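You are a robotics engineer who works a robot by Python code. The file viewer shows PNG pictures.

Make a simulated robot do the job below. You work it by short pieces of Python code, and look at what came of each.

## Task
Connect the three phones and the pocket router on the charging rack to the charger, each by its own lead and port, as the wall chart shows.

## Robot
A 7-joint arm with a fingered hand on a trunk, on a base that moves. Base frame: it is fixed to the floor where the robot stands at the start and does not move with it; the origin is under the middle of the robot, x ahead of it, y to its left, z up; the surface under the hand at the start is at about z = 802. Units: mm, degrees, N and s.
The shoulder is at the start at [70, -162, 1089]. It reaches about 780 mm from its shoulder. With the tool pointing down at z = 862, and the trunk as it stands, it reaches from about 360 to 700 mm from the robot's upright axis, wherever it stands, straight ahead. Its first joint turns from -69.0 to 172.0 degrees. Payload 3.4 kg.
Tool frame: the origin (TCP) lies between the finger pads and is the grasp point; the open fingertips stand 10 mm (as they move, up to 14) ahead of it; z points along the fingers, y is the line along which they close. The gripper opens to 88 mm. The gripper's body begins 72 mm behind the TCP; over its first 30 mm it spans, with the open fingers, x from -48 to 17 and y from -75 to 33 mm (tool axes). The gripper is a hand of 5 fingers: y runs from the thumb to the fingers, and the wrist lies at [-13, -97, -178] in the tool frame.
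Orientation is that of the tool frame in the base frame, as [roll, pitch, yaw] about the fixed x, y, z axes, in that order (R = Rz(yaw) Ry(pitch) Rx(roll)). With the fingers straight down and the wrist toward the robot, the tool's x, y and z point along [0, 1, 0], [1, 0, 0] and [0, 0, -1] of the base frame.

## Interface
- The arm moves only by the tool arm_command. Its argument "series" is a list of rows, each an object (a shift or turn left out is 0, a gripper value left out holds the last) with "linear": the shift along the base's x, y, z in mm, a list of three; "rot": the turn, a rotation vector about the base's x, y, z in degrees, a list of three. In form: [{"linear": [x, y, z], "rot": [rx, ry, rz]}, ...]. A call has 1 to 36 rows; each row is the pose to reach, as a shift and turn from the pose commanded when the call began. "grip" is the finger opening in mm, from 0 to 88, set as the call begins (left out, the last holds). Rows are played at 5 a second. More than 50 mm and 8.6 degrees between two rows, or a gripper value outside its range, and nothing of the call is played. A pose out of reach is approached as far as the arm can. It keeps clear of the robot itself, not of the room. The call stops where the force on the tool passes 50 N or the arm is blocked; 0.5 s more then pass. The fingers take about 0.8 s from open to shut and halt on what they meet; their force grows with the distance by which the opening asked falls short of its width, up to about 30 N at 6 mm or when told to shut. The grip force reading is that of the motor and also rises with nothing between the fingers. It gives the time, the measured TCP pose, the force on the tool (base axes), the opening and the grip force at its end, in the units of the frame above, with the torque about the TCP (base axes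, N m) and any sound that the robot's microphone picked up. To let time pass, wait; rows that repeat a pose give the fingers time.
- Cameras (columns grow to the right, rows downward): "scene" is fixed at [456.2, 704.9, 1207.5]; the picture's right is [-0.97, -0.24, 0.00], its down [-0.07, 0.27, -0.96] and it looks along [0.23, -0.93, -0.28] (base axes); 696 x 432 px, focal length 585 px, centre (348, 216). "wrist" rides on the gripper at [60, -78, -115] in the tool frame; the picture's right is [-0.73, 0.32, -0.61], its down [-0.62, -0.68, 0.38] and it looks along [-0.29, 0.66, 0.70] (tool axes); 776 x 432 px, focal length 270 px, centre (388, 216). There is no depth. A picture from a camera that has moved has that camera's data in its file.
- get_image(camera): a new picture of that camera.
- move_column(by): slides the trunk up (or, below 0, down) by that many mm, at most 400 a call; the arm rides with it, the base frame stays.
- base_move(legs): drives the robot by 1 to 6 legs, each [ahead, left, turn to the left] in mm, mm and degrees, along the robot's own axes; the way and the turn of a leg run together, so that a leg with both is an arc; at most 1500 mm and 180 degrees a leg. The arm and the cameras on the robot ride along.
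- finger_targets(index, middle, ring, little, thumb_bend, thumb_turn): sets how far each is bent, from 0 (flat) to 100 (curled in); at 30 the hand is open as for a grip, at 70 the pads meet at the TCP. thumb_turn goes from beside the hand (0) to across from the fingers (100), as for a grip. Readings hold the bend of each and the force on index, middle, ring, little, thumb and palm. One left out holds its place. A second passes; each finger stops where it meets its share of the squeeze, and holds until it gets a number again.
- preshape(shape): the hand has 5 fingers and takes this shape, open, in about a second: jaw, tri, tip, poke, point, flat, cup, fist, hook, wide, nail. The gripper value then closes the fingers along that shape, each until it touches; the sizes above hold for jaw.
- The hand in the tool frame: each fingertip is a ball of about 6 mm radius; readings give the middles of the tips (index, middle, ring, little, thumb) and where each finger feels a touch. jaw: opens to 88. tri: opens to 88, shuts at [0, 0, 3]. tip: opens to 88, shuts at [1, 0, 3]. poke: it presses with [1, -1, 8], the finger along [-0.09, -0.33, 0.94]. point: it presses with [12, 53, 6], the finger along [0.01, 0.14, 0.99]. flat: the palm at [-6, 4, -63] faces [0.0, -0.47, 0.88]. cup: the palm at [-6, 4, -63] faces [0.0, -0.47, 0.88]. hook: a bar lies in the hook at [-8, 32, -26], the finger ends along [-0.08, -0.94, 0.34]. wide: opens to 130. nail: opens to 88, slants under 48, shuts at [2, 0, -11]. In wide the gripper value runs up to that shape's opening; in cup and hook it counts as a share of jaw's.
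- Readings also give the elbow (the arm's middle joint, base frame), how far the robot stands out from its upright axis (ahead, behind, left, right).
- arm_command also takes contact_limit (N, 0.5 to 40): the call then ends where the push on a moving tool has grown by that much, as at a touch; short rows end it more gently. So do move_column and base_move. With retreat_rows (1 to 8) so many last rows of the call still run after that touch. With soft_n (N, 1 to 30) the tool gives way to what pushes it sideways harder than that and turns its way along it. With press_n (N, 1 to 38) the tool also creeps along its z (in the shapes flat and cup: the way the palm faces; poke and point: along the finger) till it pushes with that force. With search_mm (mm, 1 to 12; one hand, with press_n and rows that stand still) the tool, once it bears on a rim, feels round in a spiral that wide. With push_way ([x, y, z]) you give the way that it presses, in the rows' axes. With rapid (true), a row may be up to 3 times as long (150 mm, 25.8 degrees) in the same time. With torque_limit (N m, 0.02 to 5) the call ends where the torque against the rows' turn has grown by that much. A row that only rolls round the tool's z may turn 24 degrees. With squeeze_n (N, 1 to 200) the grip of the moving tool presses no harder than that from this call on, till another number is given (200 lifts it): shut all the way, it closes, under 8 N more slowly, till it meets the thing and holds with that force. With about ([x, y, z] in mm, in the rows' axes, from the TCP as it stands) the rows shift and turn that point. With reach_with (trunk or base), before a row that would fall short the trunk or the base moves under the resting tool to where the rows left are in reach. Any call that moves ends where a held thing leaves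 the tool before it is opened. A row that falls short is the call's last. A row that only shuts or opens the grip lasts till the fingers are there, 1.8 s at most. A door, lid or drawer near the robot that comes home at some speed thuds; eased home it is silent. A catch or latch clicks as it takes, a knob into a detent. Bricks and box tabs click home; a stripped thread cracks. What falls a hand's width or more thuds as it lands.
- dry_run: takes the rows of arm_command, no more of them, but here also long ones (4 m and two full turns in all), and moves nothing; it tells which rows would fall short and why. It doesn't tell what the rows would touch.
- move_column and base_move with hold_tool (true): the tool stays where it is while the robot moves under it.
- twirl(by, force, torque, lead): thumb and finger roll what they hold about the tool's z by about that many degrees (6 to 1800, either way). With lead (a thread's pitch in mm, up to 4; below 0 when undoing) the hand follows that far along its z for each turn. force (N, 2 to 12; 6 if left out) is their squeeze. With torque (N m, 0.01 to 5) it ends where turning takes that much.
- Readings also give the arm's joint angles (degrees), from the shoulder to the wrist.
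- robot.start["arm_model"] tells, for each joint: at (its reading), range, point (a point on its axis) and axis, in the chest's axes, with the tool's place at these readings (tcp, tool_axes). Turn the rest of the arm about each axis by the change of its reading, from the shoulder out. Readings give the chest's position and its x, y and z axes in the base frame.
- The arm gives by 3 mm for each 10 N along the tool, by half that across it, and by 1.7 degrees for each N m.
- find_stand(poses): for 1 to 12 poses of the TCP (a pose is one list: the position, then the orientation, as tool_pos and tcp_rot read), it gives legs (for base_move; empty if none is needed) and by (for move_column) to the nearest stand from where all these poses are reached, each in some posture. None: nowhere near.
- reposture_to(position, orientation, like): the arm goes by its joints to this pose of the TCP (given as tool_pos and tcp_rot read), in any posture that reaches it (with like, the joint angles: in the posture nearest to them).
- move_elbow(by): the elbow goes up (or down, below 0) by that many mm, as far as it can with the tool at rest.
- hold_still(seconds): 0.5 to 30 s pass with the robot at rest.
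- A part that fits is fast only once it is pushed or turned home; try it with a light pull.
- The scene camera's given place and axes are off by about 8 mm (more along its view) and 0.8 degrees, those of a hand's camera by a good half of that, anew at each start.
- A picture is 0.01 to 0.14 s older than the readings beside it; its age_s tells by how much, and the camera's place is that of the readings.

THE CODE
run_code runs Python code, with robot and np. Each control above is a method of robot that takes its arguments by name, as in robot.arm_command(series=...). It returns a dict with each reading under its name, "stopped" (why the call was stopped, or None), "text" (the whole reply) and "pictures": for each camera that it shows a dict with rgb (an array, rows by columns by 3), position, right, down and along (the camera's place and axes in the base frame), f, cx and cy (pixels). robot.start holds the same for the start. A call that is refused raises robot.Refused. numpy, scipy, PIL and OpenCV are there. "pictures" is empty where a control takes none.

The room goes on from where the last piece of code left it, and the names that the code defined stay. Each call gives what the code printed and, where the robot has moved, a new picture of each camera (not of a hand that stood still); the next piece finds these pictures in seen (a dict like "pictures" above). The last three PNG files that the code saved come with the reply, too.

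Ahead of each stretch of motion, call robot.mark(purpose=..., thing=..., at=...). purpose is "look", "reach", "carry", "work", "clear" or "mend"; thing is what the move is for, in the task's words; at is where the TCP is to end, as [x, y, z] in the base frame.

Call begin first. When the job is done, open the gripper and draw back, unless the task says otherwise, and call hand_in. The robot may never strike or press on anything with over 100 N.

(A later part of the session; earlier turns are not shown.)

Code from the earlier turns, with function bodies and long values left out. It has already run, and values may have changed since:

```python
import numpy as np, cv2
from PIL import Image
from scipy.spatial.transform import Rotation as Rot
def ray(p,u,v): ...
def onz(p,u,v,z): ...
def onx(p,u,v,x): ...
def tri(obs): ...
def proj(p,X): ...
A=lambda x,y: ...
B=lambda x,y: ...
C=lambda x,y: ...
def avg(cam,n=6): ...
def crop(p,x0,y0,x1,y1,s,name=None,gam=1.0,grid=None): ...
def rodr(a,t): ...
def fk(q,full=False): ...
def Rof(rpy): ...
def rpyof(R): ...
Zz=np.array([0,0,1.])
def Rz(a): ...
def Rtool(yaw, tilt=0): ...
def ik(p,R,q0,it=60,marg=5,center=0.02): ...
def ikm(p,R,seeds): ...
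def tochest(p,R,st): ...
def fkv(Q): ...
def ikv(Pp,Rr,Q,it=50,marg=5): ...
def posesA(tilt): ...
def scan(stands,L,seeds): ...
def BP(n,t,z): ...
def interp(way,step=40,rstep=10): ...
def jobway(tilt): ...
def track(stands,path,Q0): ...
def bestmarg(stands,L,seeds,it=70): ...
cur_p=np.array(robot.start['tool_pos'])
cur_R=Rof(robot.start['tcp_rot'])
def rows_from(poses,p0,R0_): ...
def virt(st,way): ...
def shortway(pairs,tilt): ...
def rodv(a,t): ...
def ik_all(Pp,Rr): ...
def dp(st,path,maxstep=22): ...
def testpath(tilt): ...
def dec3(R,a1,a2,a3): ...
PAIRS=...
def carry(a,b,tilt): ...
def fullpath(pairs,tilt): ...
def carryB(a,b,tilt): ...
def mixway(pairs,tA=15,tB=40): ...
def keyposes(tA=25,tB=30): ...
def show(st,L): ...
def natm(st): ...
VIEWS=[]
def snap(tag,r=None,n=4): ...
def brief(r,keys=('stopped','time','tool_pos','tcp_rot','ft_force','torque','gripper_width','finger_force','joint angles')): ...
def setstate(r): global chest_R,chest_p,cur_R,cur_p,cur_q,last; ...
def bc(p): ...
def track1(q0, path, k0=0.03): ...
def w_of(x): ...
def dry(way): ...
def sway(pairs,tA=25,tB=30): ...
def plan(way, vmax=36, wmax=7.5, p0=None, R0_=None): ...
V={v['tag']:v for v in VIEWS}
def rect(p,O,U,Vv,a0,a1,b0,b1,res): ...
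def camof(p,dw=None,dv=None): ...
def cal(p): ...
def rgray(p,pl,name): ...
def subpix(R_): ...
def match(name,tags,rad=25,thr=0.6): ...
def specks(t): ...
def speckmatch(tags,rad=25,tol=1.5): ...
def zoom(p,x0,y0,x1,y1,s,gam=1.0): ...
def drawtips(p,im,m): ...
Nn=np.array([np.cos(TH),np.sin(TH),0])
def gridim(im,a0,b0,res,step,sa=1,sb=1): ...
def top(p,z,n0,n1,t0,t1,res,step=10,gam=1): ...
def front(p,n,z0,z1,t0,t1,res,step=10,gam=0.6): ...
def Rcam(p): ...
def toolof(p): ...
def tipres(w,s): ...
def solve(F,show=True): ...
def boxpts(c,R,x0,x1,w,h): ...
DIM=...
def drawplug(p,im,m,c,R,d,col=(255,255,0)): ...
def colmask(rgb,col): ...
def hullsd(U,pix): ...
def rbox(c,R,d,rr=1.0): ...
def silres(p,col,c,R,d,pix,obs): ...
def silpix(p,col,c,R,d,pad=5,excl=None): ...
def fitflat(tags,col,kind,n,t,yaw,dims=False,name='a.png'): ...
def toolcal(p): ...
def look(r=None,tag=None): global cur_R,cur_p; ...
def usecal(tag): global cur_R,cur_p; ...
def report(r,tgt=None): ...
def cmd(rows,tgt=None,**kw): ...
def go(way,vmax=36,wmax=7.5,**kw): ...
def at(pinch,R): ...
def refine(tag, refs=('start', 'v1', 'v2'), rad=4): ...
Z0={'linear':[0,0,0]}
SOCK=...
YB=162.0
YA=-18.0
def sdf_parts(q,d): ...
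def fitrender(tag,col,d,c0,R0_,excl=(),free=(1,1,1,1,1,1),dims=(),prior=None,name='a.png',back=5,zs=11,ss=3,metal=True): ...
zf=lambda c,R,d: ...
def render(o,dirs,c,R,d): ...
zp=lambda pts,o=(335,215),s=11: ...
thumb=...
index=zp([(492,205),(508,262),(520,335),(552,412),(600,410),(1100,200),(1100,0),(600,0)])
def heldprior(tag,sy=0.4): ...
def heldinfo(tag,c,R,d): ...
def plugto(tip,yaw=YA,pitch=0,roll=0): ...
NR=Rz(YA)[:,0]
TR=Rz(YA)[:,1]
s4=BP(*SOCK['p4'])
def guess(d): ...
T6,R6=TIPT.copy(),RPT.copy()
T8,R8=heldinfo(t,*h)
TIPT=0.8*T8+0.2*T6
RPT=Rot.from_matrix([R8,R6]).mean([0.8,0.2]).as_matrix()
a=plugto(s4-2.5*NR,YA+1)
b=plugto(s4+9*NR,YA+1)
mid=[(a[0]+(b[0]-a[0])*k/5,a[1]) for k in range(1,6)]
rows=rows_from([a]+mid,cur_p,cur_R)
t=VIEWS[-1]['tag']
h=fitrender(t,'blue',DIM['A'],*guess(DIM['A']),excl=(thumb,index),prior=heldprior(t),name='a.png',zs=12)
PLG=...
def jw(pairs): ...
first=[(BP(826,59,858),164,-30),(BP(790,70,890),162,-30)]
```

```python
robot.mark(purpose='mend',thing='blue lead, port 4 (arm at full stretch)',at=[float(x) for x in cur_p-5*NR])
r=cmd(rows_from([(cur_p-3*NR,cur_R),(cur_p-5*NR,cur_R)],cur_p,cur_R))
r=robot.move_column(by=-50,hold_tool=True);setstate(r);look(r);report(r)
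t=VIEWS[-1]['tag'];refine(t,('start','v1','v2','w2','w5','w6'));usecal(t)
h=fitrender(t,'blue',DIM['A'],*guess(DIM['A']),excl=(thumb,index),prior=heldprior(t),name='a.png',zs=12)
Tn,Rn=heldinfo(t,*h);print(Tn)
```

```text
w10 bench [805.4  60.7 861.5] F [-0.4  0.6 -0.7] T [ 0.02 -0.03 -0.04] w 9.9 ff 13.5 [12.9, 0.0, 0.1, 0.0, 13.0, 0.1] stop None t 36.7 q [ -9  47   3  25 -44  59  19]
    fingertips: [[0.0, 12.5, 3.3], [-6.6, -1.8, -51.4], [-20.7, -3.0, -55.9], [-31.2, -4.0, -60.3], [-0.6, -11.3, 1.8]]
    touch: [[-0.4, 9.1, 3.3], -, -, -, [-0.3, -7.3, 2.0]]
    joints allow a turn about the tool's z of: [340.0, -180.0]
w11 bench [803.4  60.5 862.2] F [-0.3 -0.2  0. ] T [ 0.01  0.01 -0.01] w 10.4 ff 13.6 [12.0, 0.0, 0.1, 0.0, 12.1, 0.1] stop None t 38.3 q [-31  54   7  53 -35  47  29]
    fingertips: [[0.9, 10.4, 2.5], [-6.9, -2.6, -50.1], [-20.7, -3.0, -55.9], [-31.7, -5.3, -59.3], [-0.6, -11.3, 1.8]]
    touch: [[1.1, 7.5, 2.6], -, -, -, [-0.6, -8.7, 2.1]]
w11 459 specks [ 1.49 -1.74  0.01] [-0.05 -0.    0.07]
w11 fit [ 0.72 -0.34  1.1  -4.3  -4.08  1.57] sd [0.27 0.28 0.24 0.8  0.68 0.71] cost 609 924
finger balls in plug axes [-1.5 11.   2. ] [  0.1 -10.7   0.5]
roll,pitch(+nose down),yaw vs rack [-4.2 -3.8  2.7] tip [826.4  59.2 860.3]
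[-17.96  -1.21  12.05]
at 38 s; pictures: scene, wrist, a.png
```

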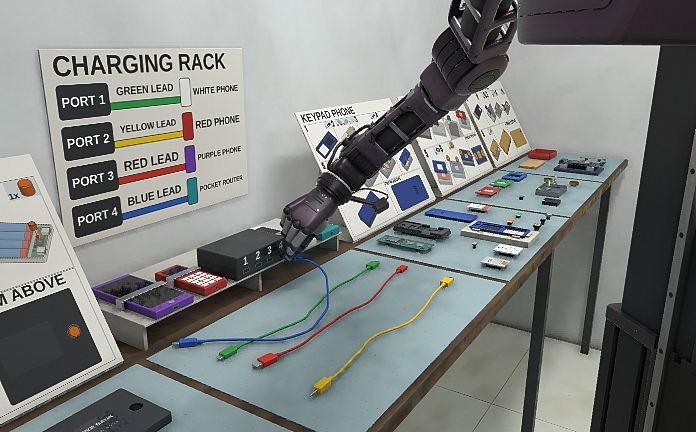

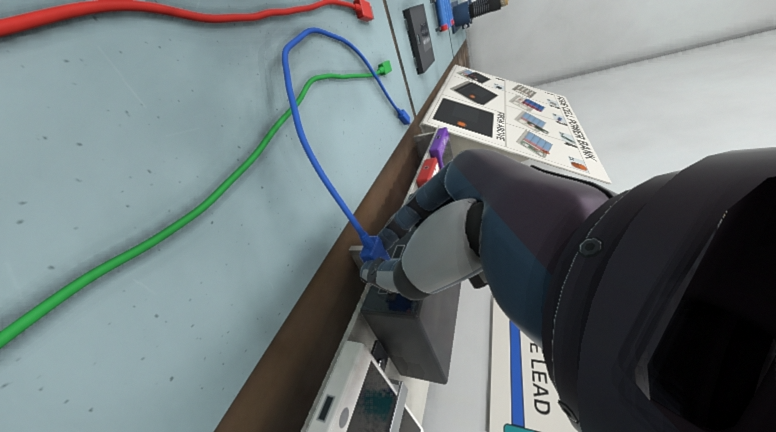

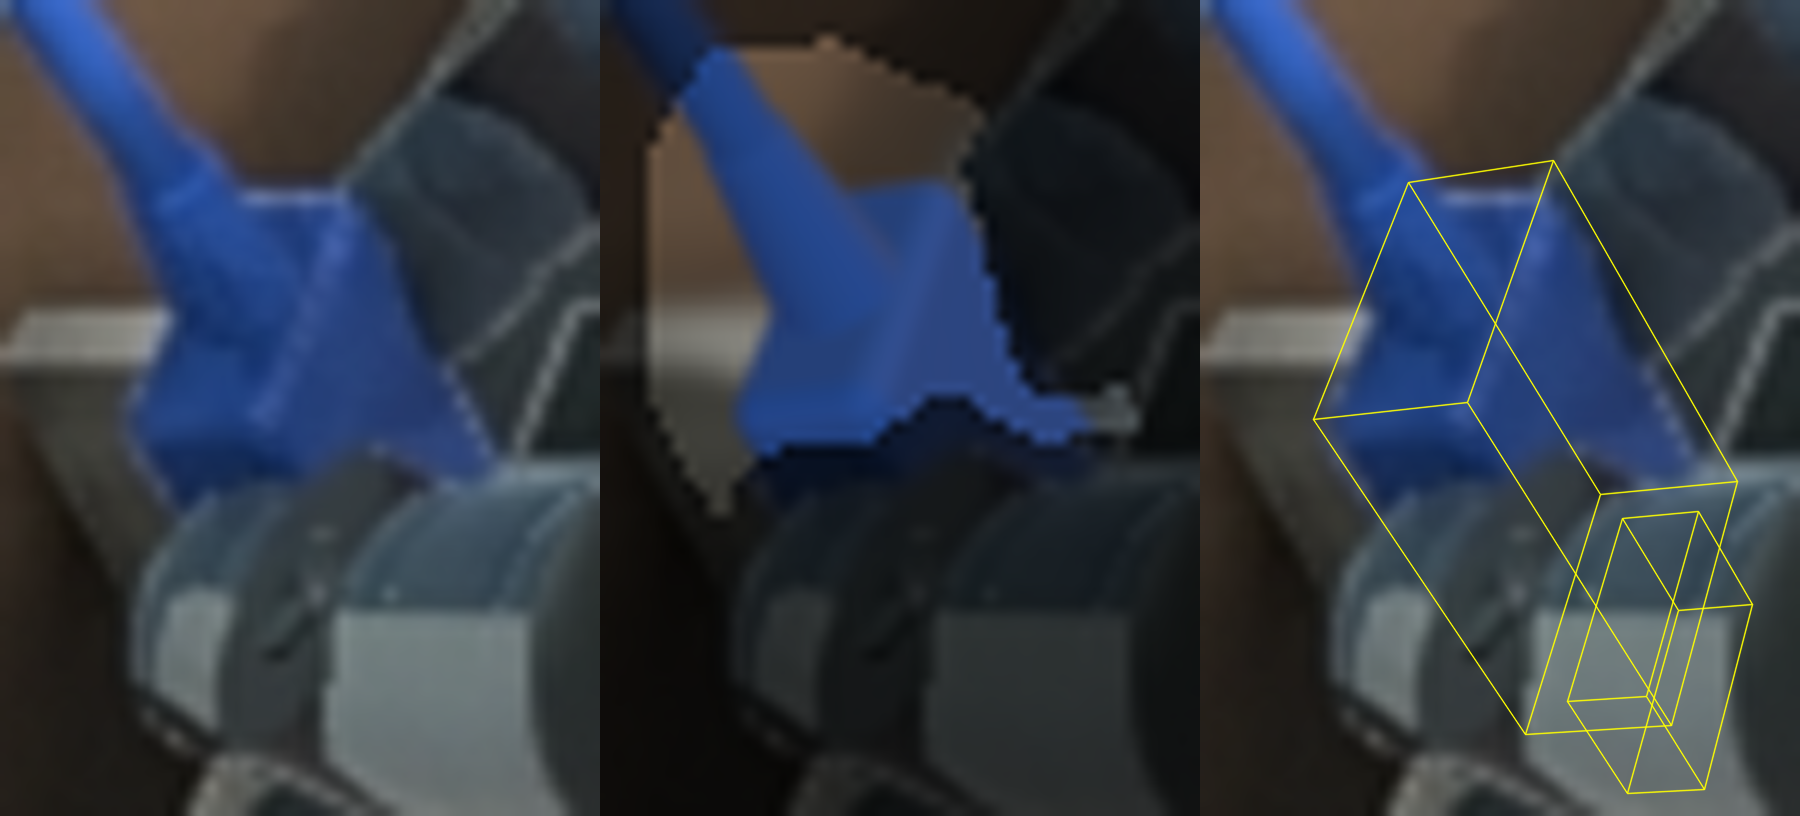

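```python
Rnom=Rtool(YB,-30)
TIPT=Rnom.T@(22*NR-1.0*TR-3.6*Zz);RPT=Rnom.T@Rz(YA-2)@Rot.from_euler('x',-1.5,degrees=True).as_matrix()
robot.mark(purpose='work',thing='blue lead, port 4',at=[float(x) for x in plugto(s4+8*NR)[0]])
a=plugto(s4-4*NR);b=plugto(s4+9*NR)
rows=rows_from([a]+[(a[0]+(b[0]-a[0])*k/6,a[1]) for k in range(1,7)],cur_p,cur_R)
r=cmd(rows,b,contact_limit=4)
t=VIEWS[-1]['tag'];refine(t,('start','v1','v2','w2','w5','w6'));usecal(t);print('nominal tip',bc(cur_p+cur_R@TIPT))
h=fitrender(t,'blue',DIM['A'],*guess(DIM['A']),excl=(thumb,index),prior=heldprior(t),name='a.png',zs=12)
Tn,Rn=heldinfo(t,*h)
```

```text
w12 err [-10.2   2.2  -0.5] [ 0.1 -0.5 -0. ] bench [809.3  60.8 858.3] F [-2.4 -0.1  1. ] T [ 0.    0.05 -0.02] w 10.3 ff 22.2 [20.2, 0.0, 0.0, 0.1, 20.4, 0.0] stop stopped in row 5: the force on the tool changed by as much as was asked; the commanded pose now lies on the row's line, as far along as the tool got t 39.9 q [-31  53   7  54 -36  43  29]
    fingertips: [[0.9, 10.4, 2.5], [-6.9, -2.6, -50.1], [-20.6, -4.2, -54.8], [-31.7, -5.3, -59.3], [0.9, -10.3, 2.0]]
    touch: [[0.2, 8.1, 3.1], -, -, -, [1.6, -8.2, 1.7]]
    joints allow a turn about the tool's z of: [320.0, -190.0]
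    stopped in row 5: the force on the tool changed by as much as was asked; the commanded pose now lies on the row's line, as far along as the tool got
w12 458 specks [-0.29 -2.09 -0.49] [-0.    0.09  0.02]
nominal tip [830.89  58.49 854.09]
w12 fit [-1.18 -0.51 -0.23  0.76 -2.36 -2.31] sd [0.19 0.18 0.17 0.65 0.49 0.47] cost 507 833
finger balls in plug axes [-1.2 11.1  1.4] [ 0.1 -9.6  1.5]
roll,pitch(+nose down),yaw vs rack [ 1.  -2.7 -2.3] tip [829.7  57.2 854.7]
at 40 s; pictures: scene, wrist, a.png
```

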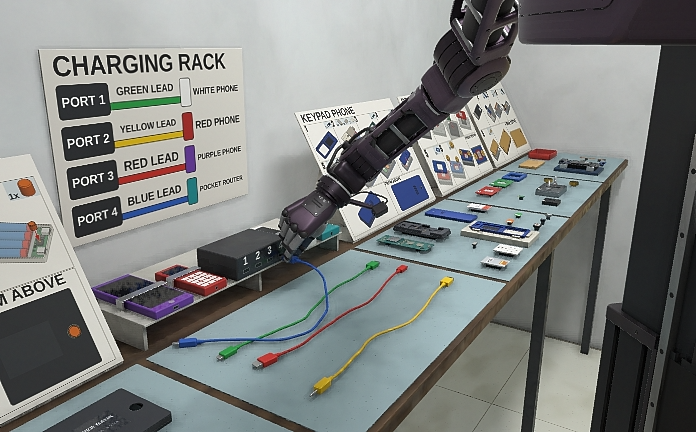

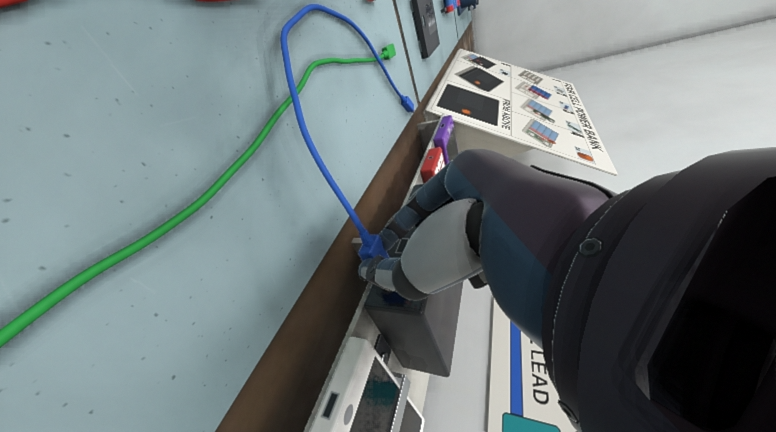

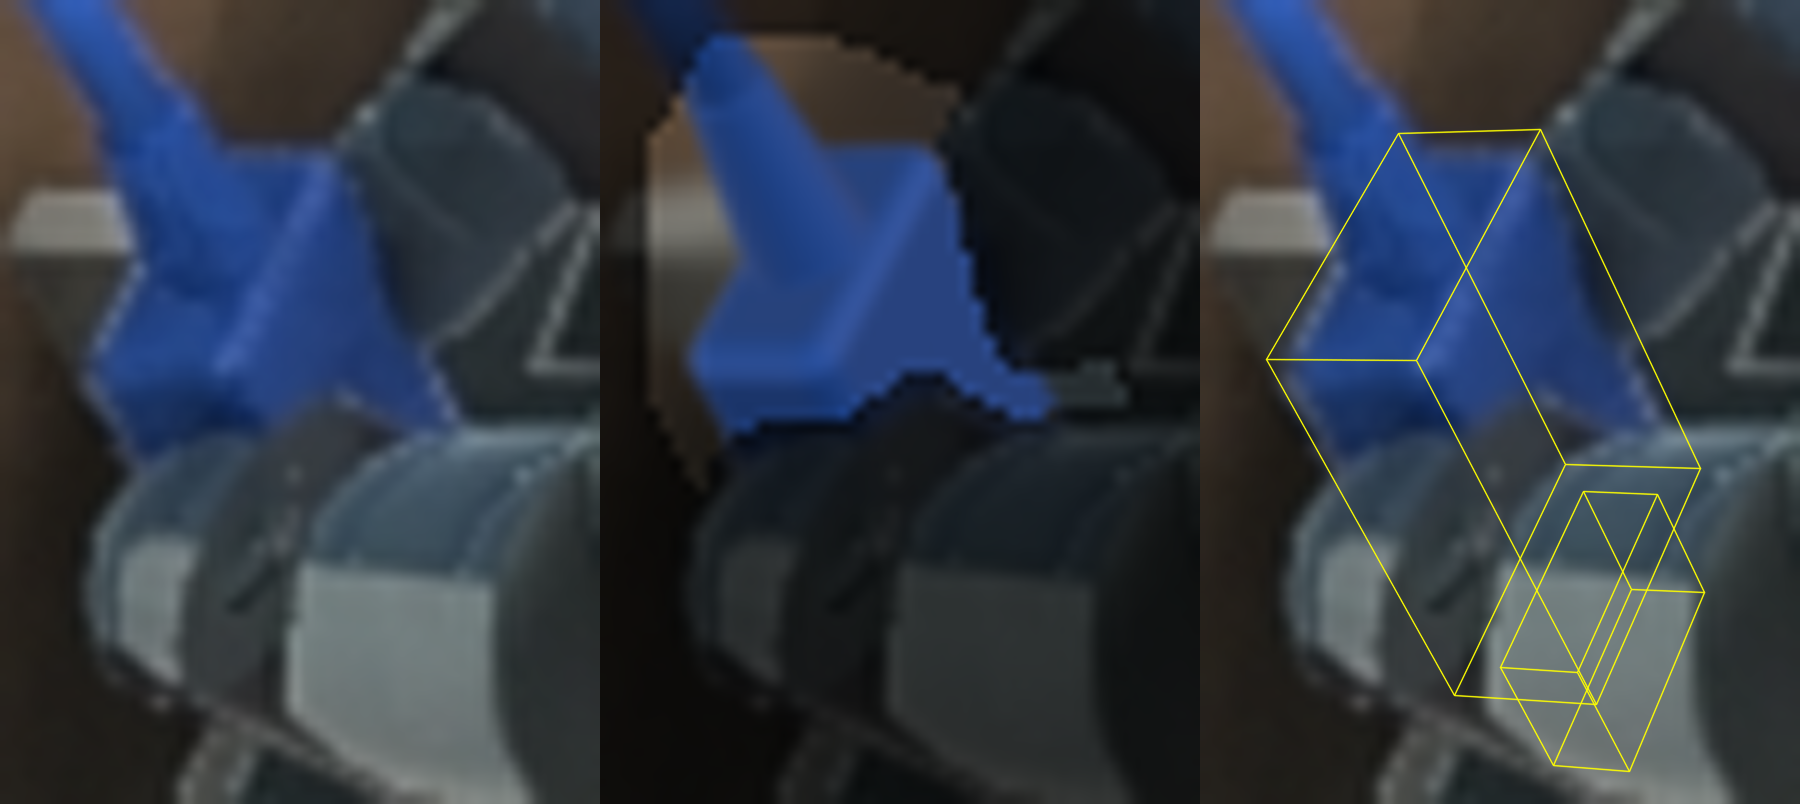

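```python
p_before=cur_p.copy()
r=cmd([Z0]*3,press_n=14,search_mm=3,push_way=[float(x) for x in NR])
t=VIEWS[-1]['tag'];refine(t,('start','v1','v2','w2','w5','w6'));usecal(t);print('moved',bc(cur_p-p_before),'nominal tip',bc(cur_p+cur_R@TIPT))
h=fitrender(t,'blue',DIM['A'],*guess(DIM['A']),excl=(thumb,index),prior=heldprior(t),name='a.png',zs=12)
Tn,Rn=heldinfo(t,*h)
```

```text
w13 bench [816.8  59.2 858.8] F [-5.4  0.7  2.2] T [-0.06 -0.04 -0.01] w 12.4 ff 29.5 [26.7, 0.0, 0.0, 0.0, 27.4, 0.0] stop stopped in row 3: it sank and bears again, or is held from two sides; the commanded pose is now the measured one t 55.3 q [-26  54   4  49 -36  47  29]
    mean force: [-4.81, 1.57, 0.36]
    fingertips: [[0.2, 14.4, 3.6], [-7.3, -2.1, -48.6], [-21.7, -3.1, -56.2], [-30.7, -3.5, -59.8], [4.5, -6.9, 0.6]]
    touch: [[1.3, 11.9, 3.1], -, -, -, [3.8, -3.9, 0.9]]
    joints allow a turn about the tool's z of: [320.0, -180.0]
    the tool went since the first touch: [7.0, -2.9, 0.4]
    stopped in row 3: it sank and bears again, or is held from two sides; the commanded pose is now the measured one
w13 428 specks [ 0.66 -1.3  -0.12] [-0.04  0.03  0.04]
moved [ 8.53 -0.73  1.03] nominal tip [839.36  58.51 854.83]
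w13 fit [ -5.38   2.3   -2.5  -14.04  22.99  25.54] sd [0.11 0.11 0.08 0.41 0.18 0.28] cost 1169 833
finger balls in plug axes [6.8 8.3 8.2] [-4.8 -8.4 -0.1]
roll,pitch(+nose down),yaw vs rack [-8.8 25.7 26.1] tip [830.2  67.8 843.9]
at 55 s; pictures: scene, wrist, a.png
```

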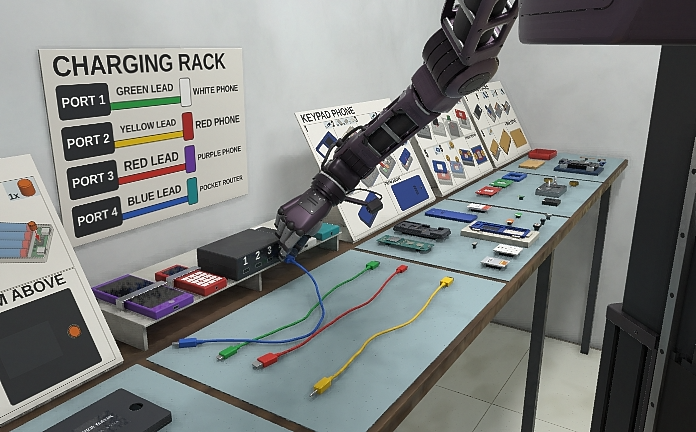

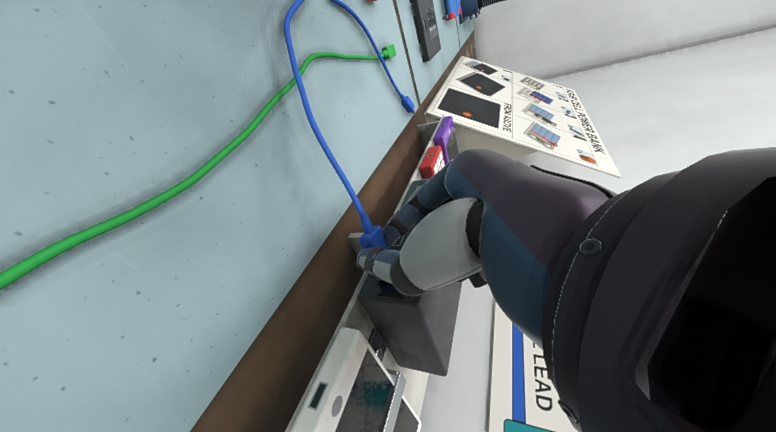

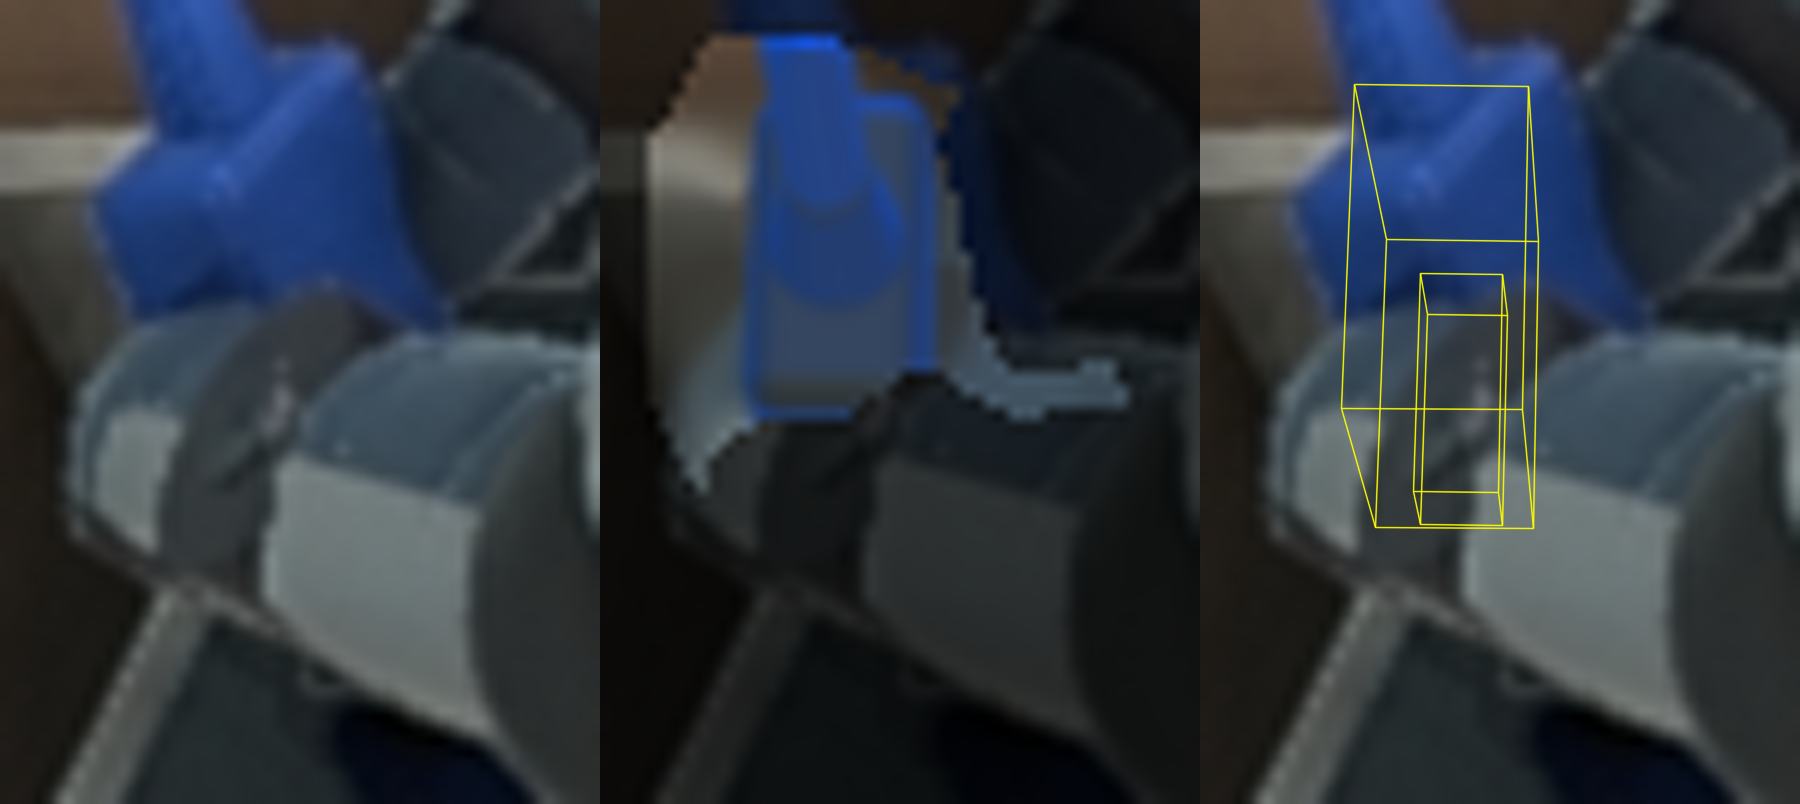

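```python
thumb2=zp([(255,400),(330,378),(400,370),(490,338),(540,360),(590,385),(660,370),(1100,370),(1100,1200),(200,1200),(220,560)])
im,m=zoom(V[t],335,215,415,305,11,0.7)
cv2.polylines(im,[np.array([m(p) for p in thumb2])],True,(255,255,0));cv2.polylines(im,[np.array([m(p) for p in index])],True,(255,255,0));Image.fromarray(im).save('b.png')
index2=zp([(505,130),(525,200),(535,290),(572,360),(620,370),(1100,200),(1100,0),(600,0)])
c0,R0p=guess(DIM['A']);R0p=Rz(-14)@R0p;c0=c0-5*NR+3*TR
h=fitrender(t,'blue',DIM['A'],c0,R0p,excl=(thumb2,index2),prior=heldprior(t),name='a.png',zs=12)
Tn,Rn=heldinfo(t,*h)
Sx=avg('scene');im,m=zoom(Sx,255,225,325,285,16,0.6);drawplug(Sx,im,m,*h);Image.fromarray(im).save('c.png')
```

```text
w13 fit [ 0.64  0.52 -0.25 -0.17 -7.58 -2.74] sd [0.12 0.21 0.17 0.67 0.47 0.38] cost 626 932
finger balls in plug axes [-0.1 11.6  1. ] [  1.8 -10.3   0.7]
roll,pitch(+nose down),yaw vs rack [ -0.   -7.1 -14.7] tip [834.3  56.2 857.2]
at 55 s; pictures: b.png, a.png, c.png
```

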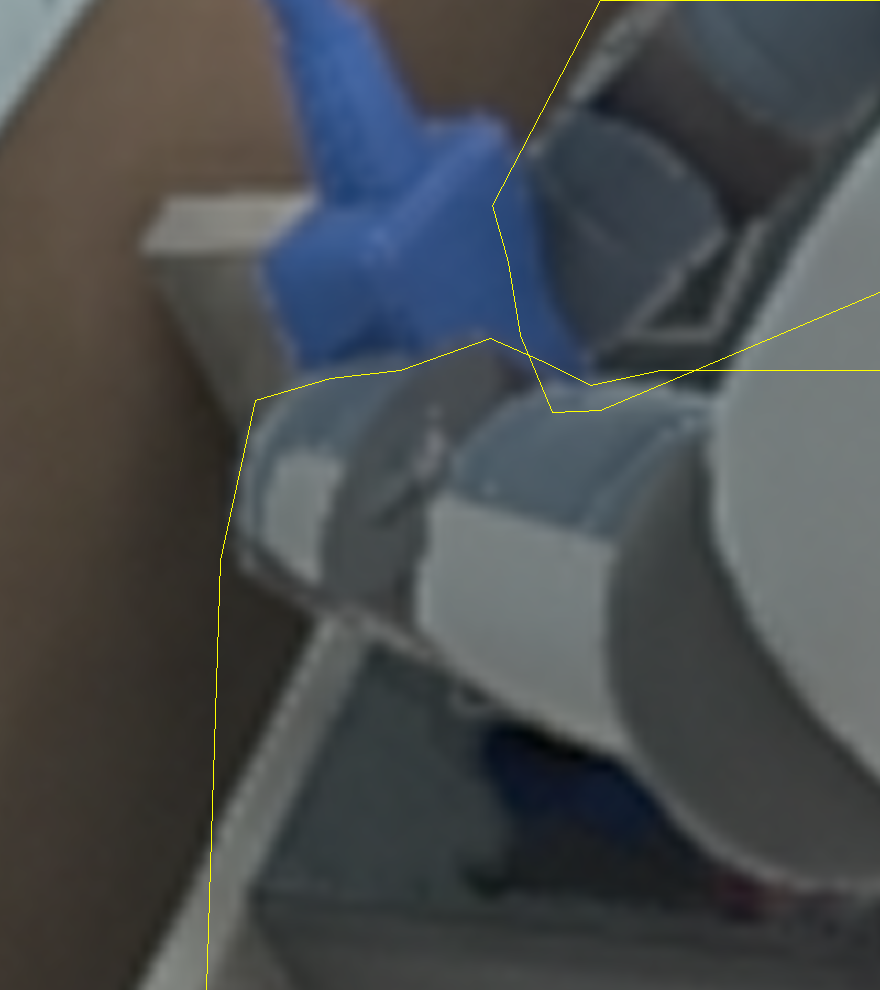

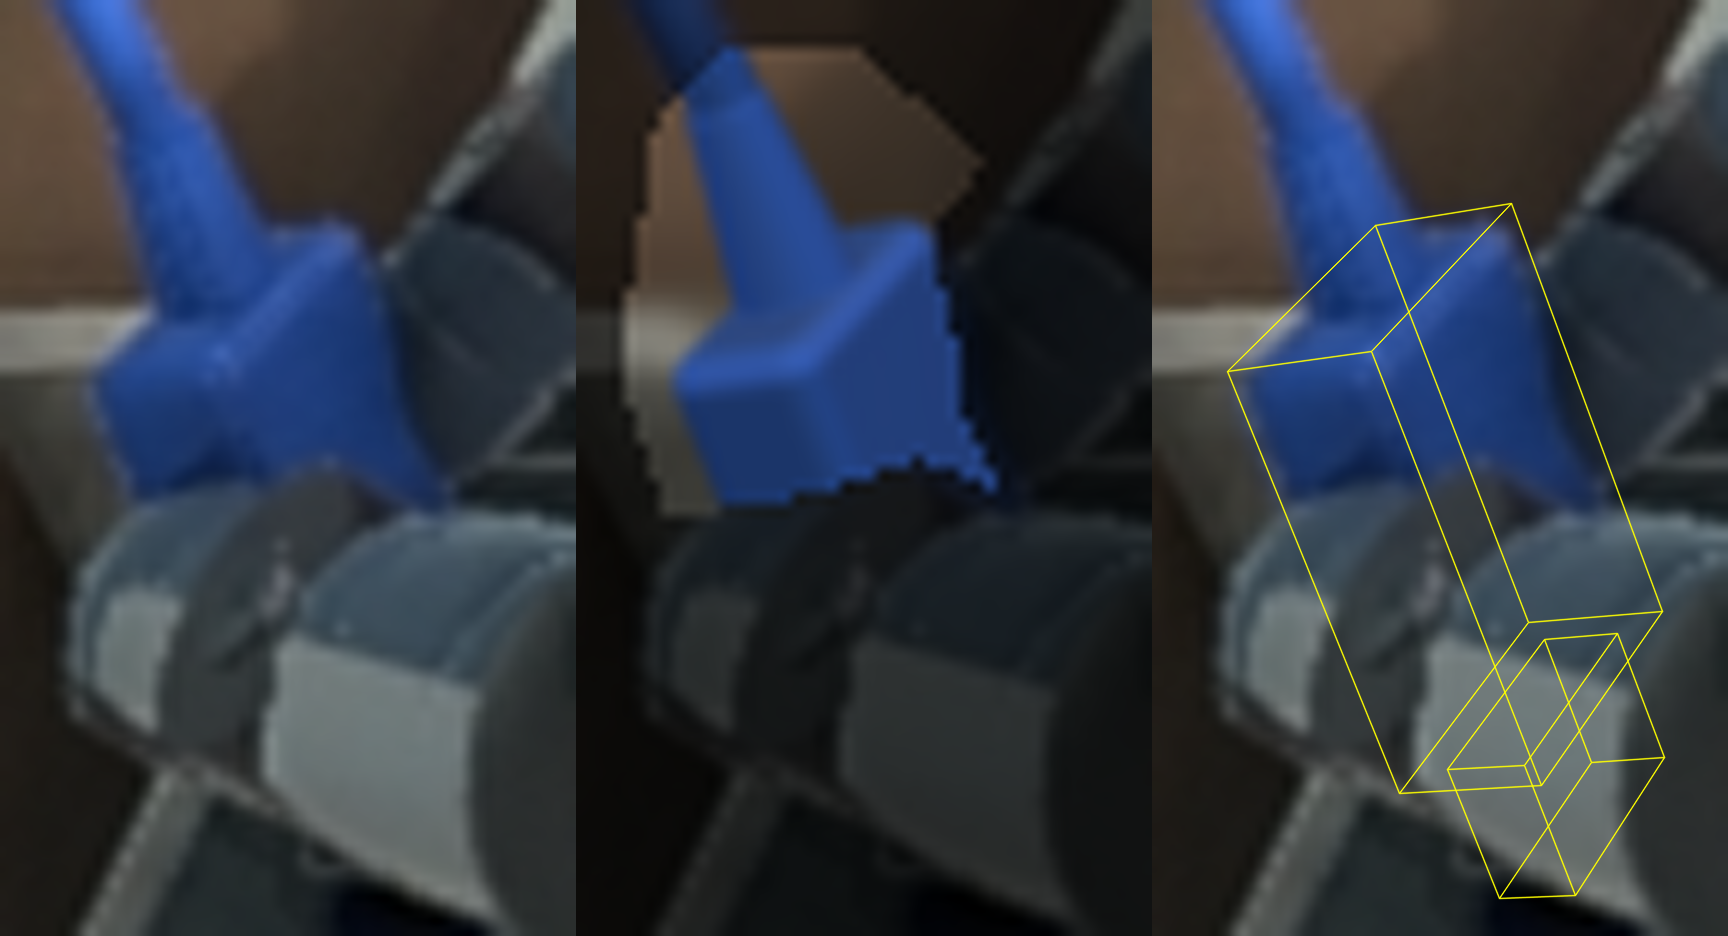

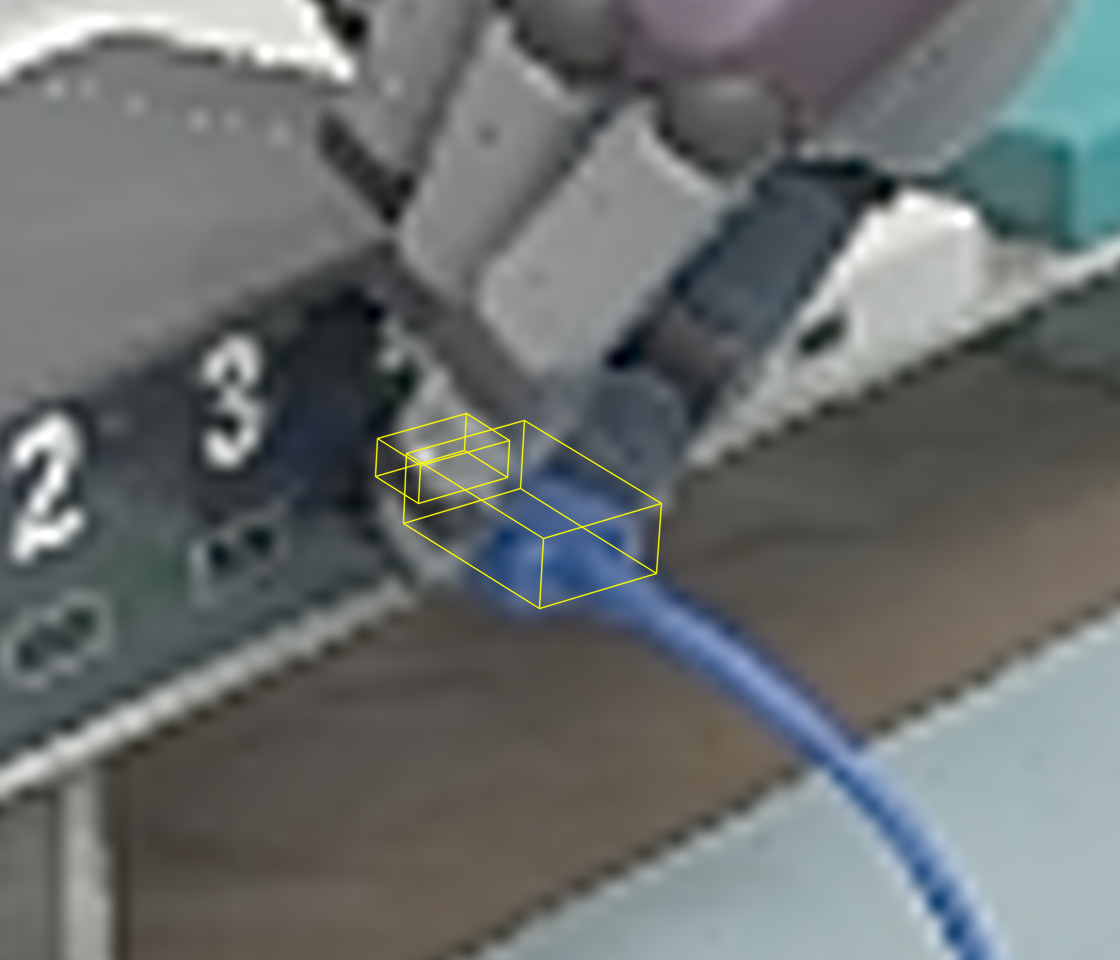

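```python
def handmask(tag,col):
    # thumb and index outlines from the colour: what is not plug-coloured below / right of the plug
    p=V[tag];tips=p['tips'];cc=cal(p);tp,tR=toolcal(p)
    ut=proj(cc,tp+tR@tips[4]);ui=proj(cc,tp+tR@tips[0]);return ut,ui
U5=handmask('w5','blue')
def masks(tag,pad=0.0):
    ut,ui=handmask(tag,None);dt=ut-U5[0];di=ui-U5[1]
    return [np.array(thumb)+dt+[0,-pad],np.array(index)+di+[-pad,0]]
def heldprior(tag,sy=0.4):
    p=V[tag];tp,tR=toolcal(p);tips=p['tips'];mid=tp+tR@((tips[0]+tips[4])/2+[0,1.1,0])
    return lambda c,R,d:np.array([((mid-c)@R[:,1])/sy])
REFS=['start','v1','v2','w2','w5','w6','w12']
def fitheld(col,kind,c0=None,R0_=None,name='a.png',excl=None):
    t=VIEWS[-1]['tag'];refine(t,tuple(REFS));usecal(t)
    if c0 is None:c0,R0_=guess(DIM[kind])
    h=fitrender(t,col,DIM[kind],c0,R0_,excl=masks(t) if excl is None else excl,prior=heldprior(t),name=name,zs=12)
    return h,heldinfo(t,*h)
d=-4.5*TR+1.3*Zz-0.5*NR
r=cmd(rows_from([(cur_p+d*k/4,cur_R) for k in range(1,5)],cur_p,cur_R),contact_limit=6)
h,_=fitheld('blue','A',h[0]-2*TR,Rz(8)@h[1])
```

```text
w14 bench [813.9  53.8 860.4] F [-8.  -0.2  0.5] T [ 0.01  0.06 -0.03] w 13.5 ff 29.9 [27.1, 0.0, 0.0, 0.1, 26.5, 0.0] stop None t 56.5 q [-26  54   4  48 -36  48  28]
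    fingertips: [[0.7, 13.3, 2.2], [-7.3, -2.1, -48.6], [-21.7, -3.1, -56.2], [-30.7, -3.5, -59.8], [0.2, -6.7, 2.5]]
    touch: [[1.4, 11.2, 2.3], -, -, -, [0.6, -5.1, 2.5]]
    joints allow a turn about the tool's z of: [320.0, -180.0]
w14 615 specks [ 1.6  -1.06 -1.01] [ 0.02 -0.02  0.05]
w14 fit [ 0.37 -3.01  1.19 -0.26  4.63 12.57] sd [0.17 0.27 0.24 0.83 0.63 0.6 ] cost 731 1034
finger balls in plug axes [1.  9.8 1.8] [  0.9 -10.1   0.8]
roll,pitch(+nose down),yaw vs rack [-1.3 -2.3  5.8] tip [834.9  58.2 856.8]
at 56 s; pictures: scene, wrist, a.png
```

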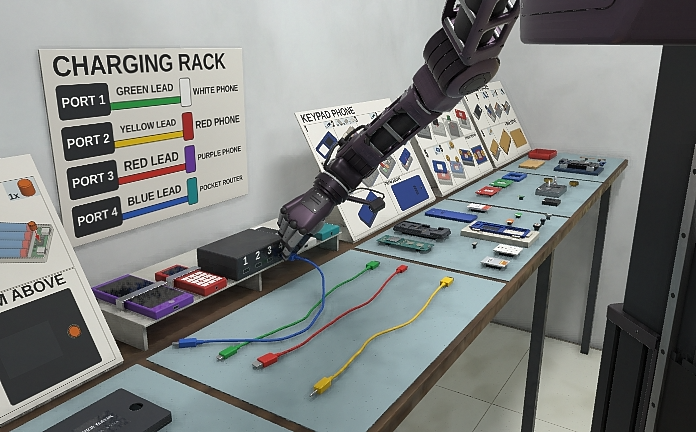

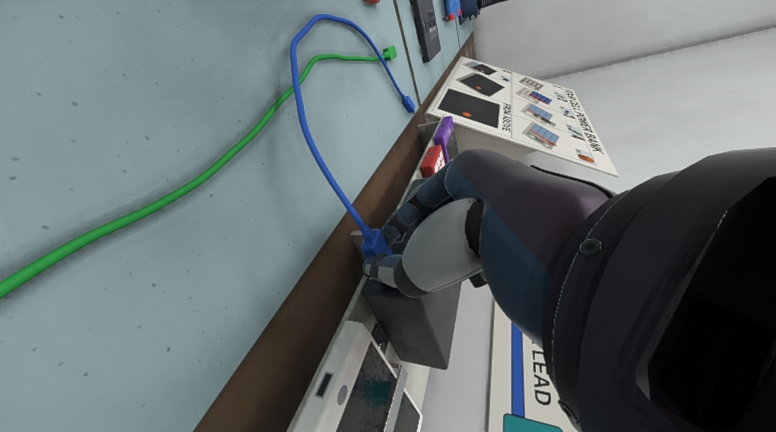

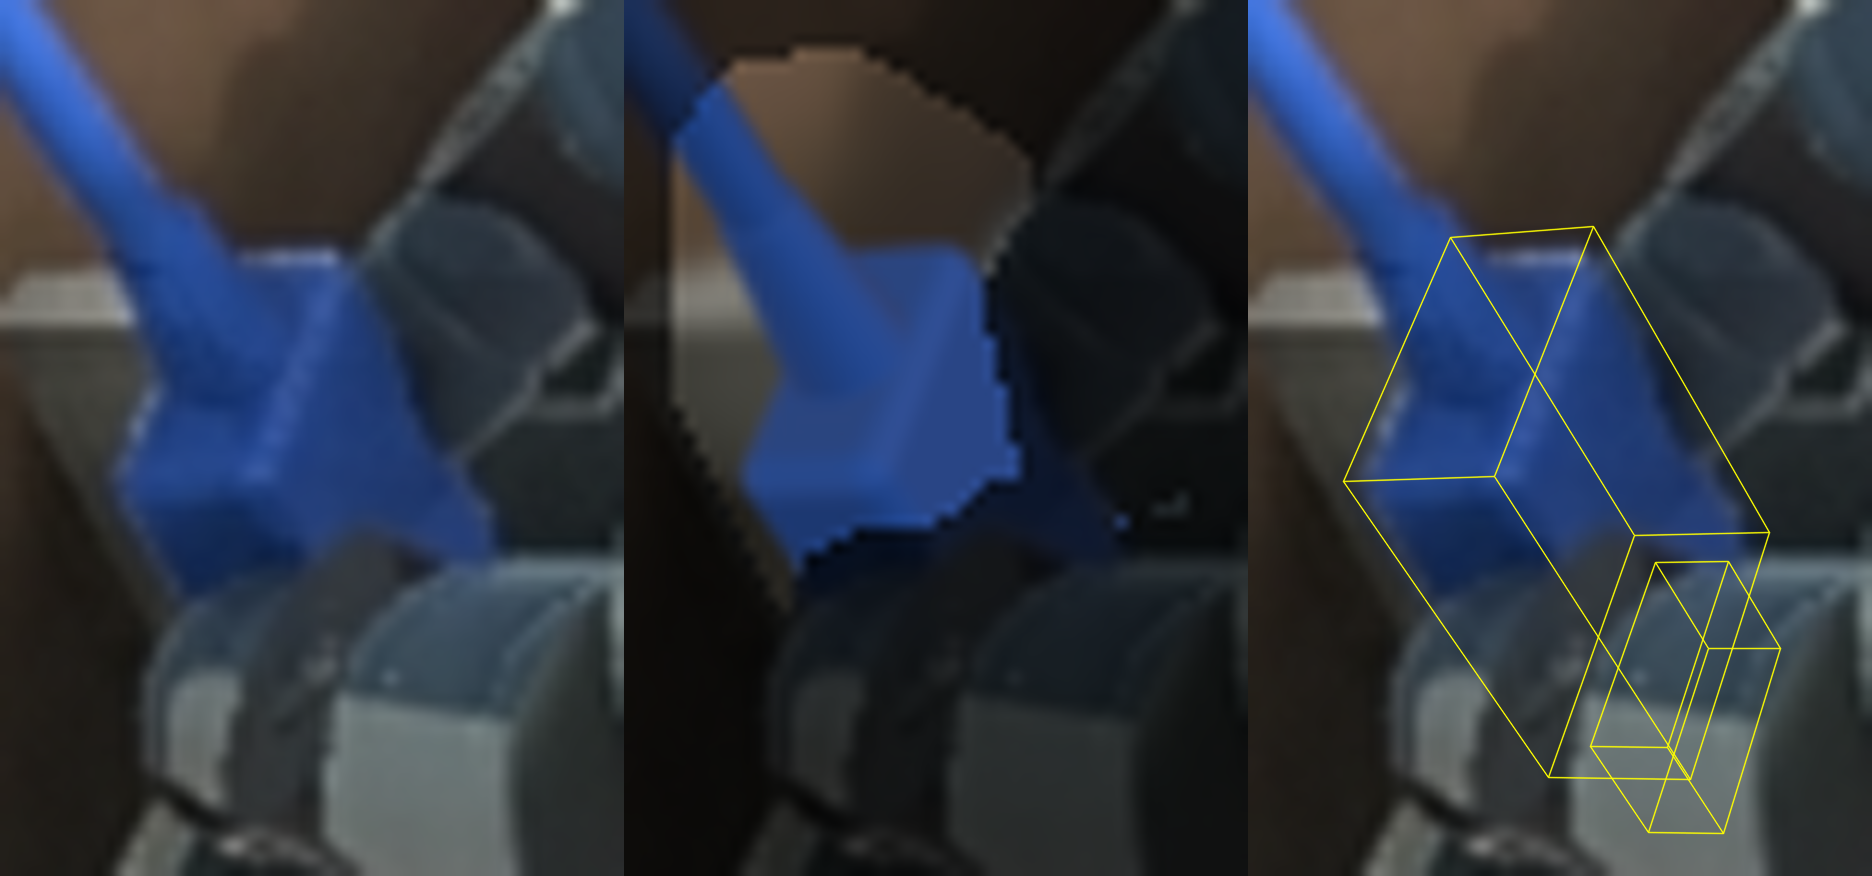

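```python
p_before=cur_p.copy();d=1.4*TR-0.8*Zz
r=cmd(rows_from([(cur_p+d*0.6,cur_R),(cur_p+d+0.5*NR,cur_R)]+[(cur_p+d+(0.5+1.2*k)*NR,cur_R) for k in range(1,6)],cur_p,cur_R),contact_limit=10)
h,_=fitheld('blue','A',h[0]+3*NR+1*TR,Rz(-4)@h[1]);print('moved',bc(cur_p-p_before))
```

```text
w15 bench [817.1  54.4 858. ] F [-15.   -3.1   2.2] T [-0.01  0.06  0.03] w 14.3 ff 30.0 [26.2, 0.1, 0.0, 0.0, 27.0, 0.1] stop None t 58.2 q [-24  54   3  46 -36  49  28]
    fingertips: [[1.7, 13.7, 1.1], [-7.3, -2.1, -48.6], [-21.7, -3.1, -56.2], [-30.7, -3.5, -59.8], [-1.3, -9.0, 1.5]]
    touch: [[2.8, 9.6, 1.9], -, -, -, [-1.7, -5.3, 2.3]]
    joints allow a turn about the tool's z of: [320.0, -190.0]
w15 613 specks [ 0.7  -1.4   0.98] [ 0.02 -0.02 -0.01]
w15 fit [-3.   -2.86  0.36  1.96  0.68  7.21] sd [0.17 0.18 0.14 0.58 0.3  0.33] cost 670 1049
finger balls in plug axes [ 2.7 12.1  1.2] [  3.6 -10.8   1.8]
roll,pitch(+nose down),yaw vs rack [ 0.4 -1.6  9. ] tip [834.8  57.4 856.8]
moved [ 2.35  0.16 -0.44]
at 58 s; pictures: scene, wrist, a.png
```

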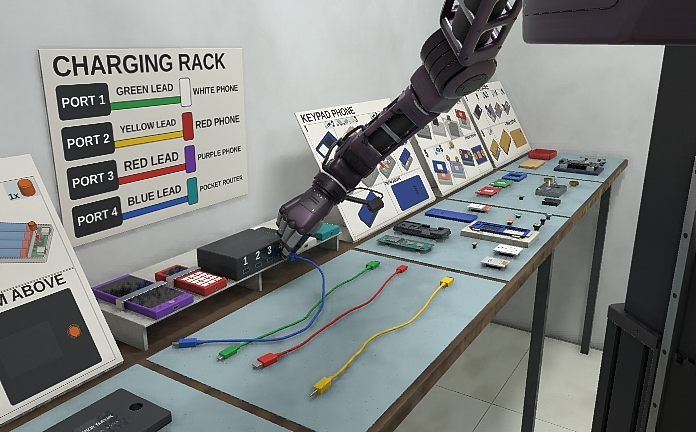

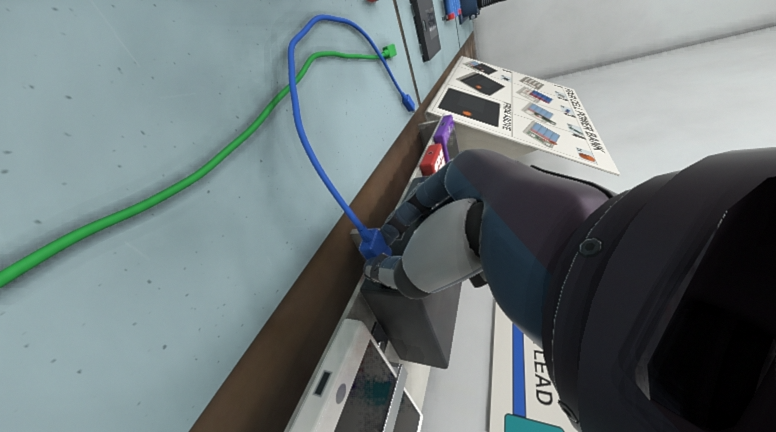

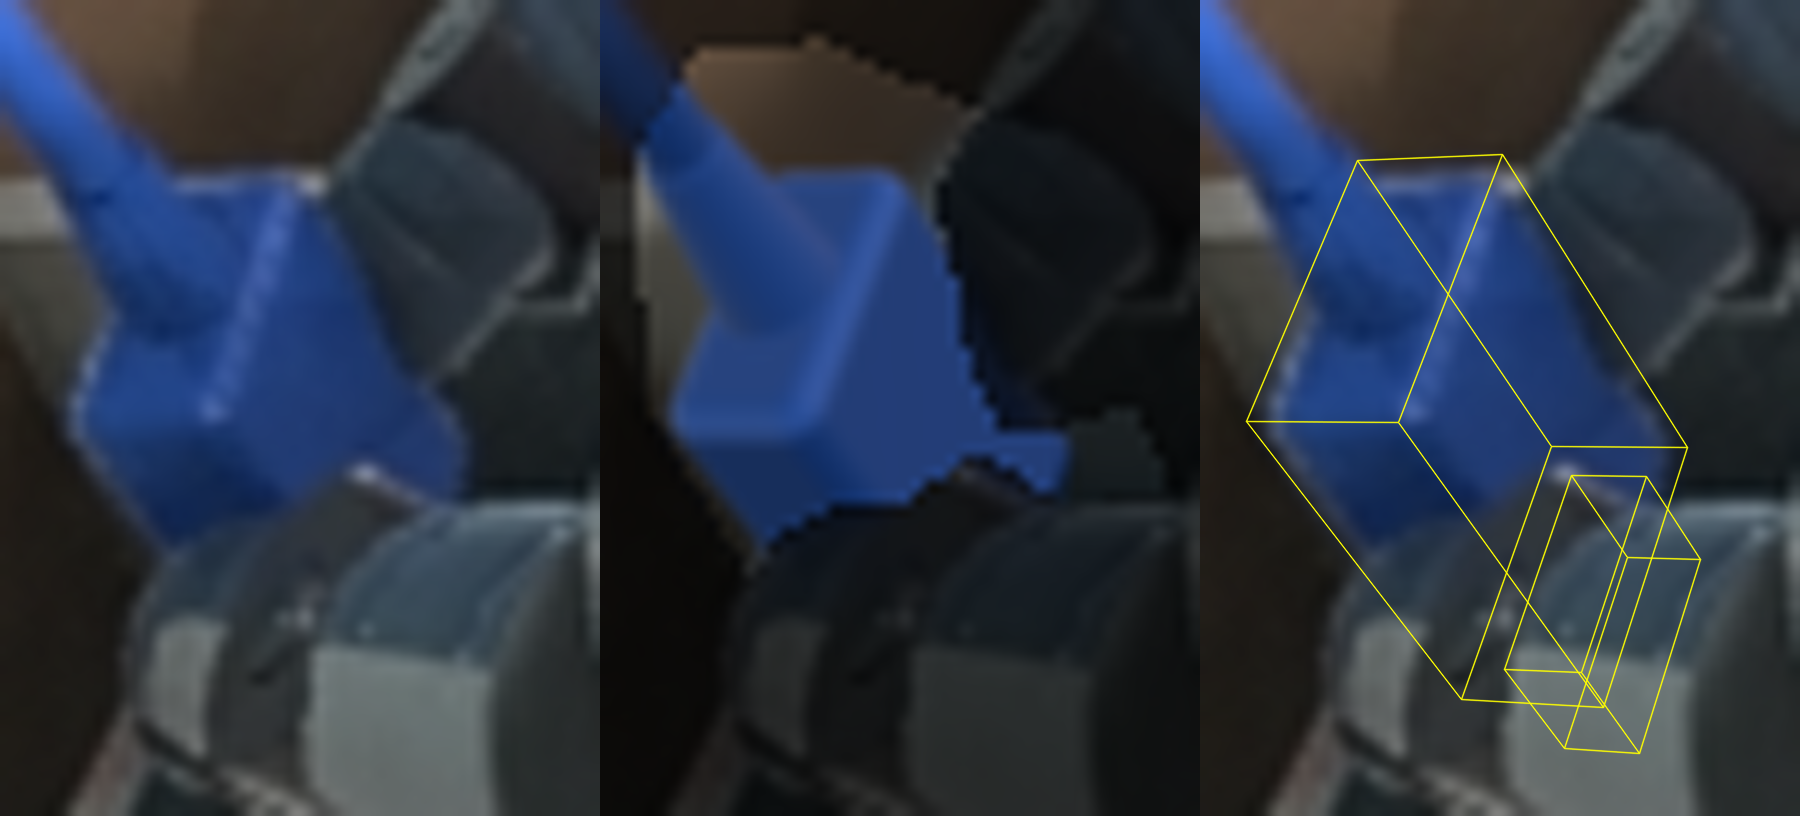

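```python
Sx=avg('scene');im,m=zoom(Sx,265,235,315,280,18,0.6);im0=im.copy();drawplug(Sx,im,m,*h)
cc=cal(Sx)
for x in(-10,-5,0):cv2.circle(im,m(proj(cc,h[0]+h[1][:,0]*(x-12.1))),3,(255,0,0),-1)
Image.fromarray(np.hstack([im0,im])).save('a.png')
a=crop(V['w5'],385,290,445,340,14,None,0.45);b=crop(V['w5'],360,20,410,70,14,None,0.7);Image.fromarray(np.hstack([a,b])).save('b.png')
a=crop(Sx,245,345,285,378,20,None,0.7);b=crop(V['w2'],300,300,360,350,13.2,None,0.6);Image.fromarray(np.hstack([a,b])).save('c.png')
```

```text
at 58 s; pictures: a.png, b.png, c.png
```

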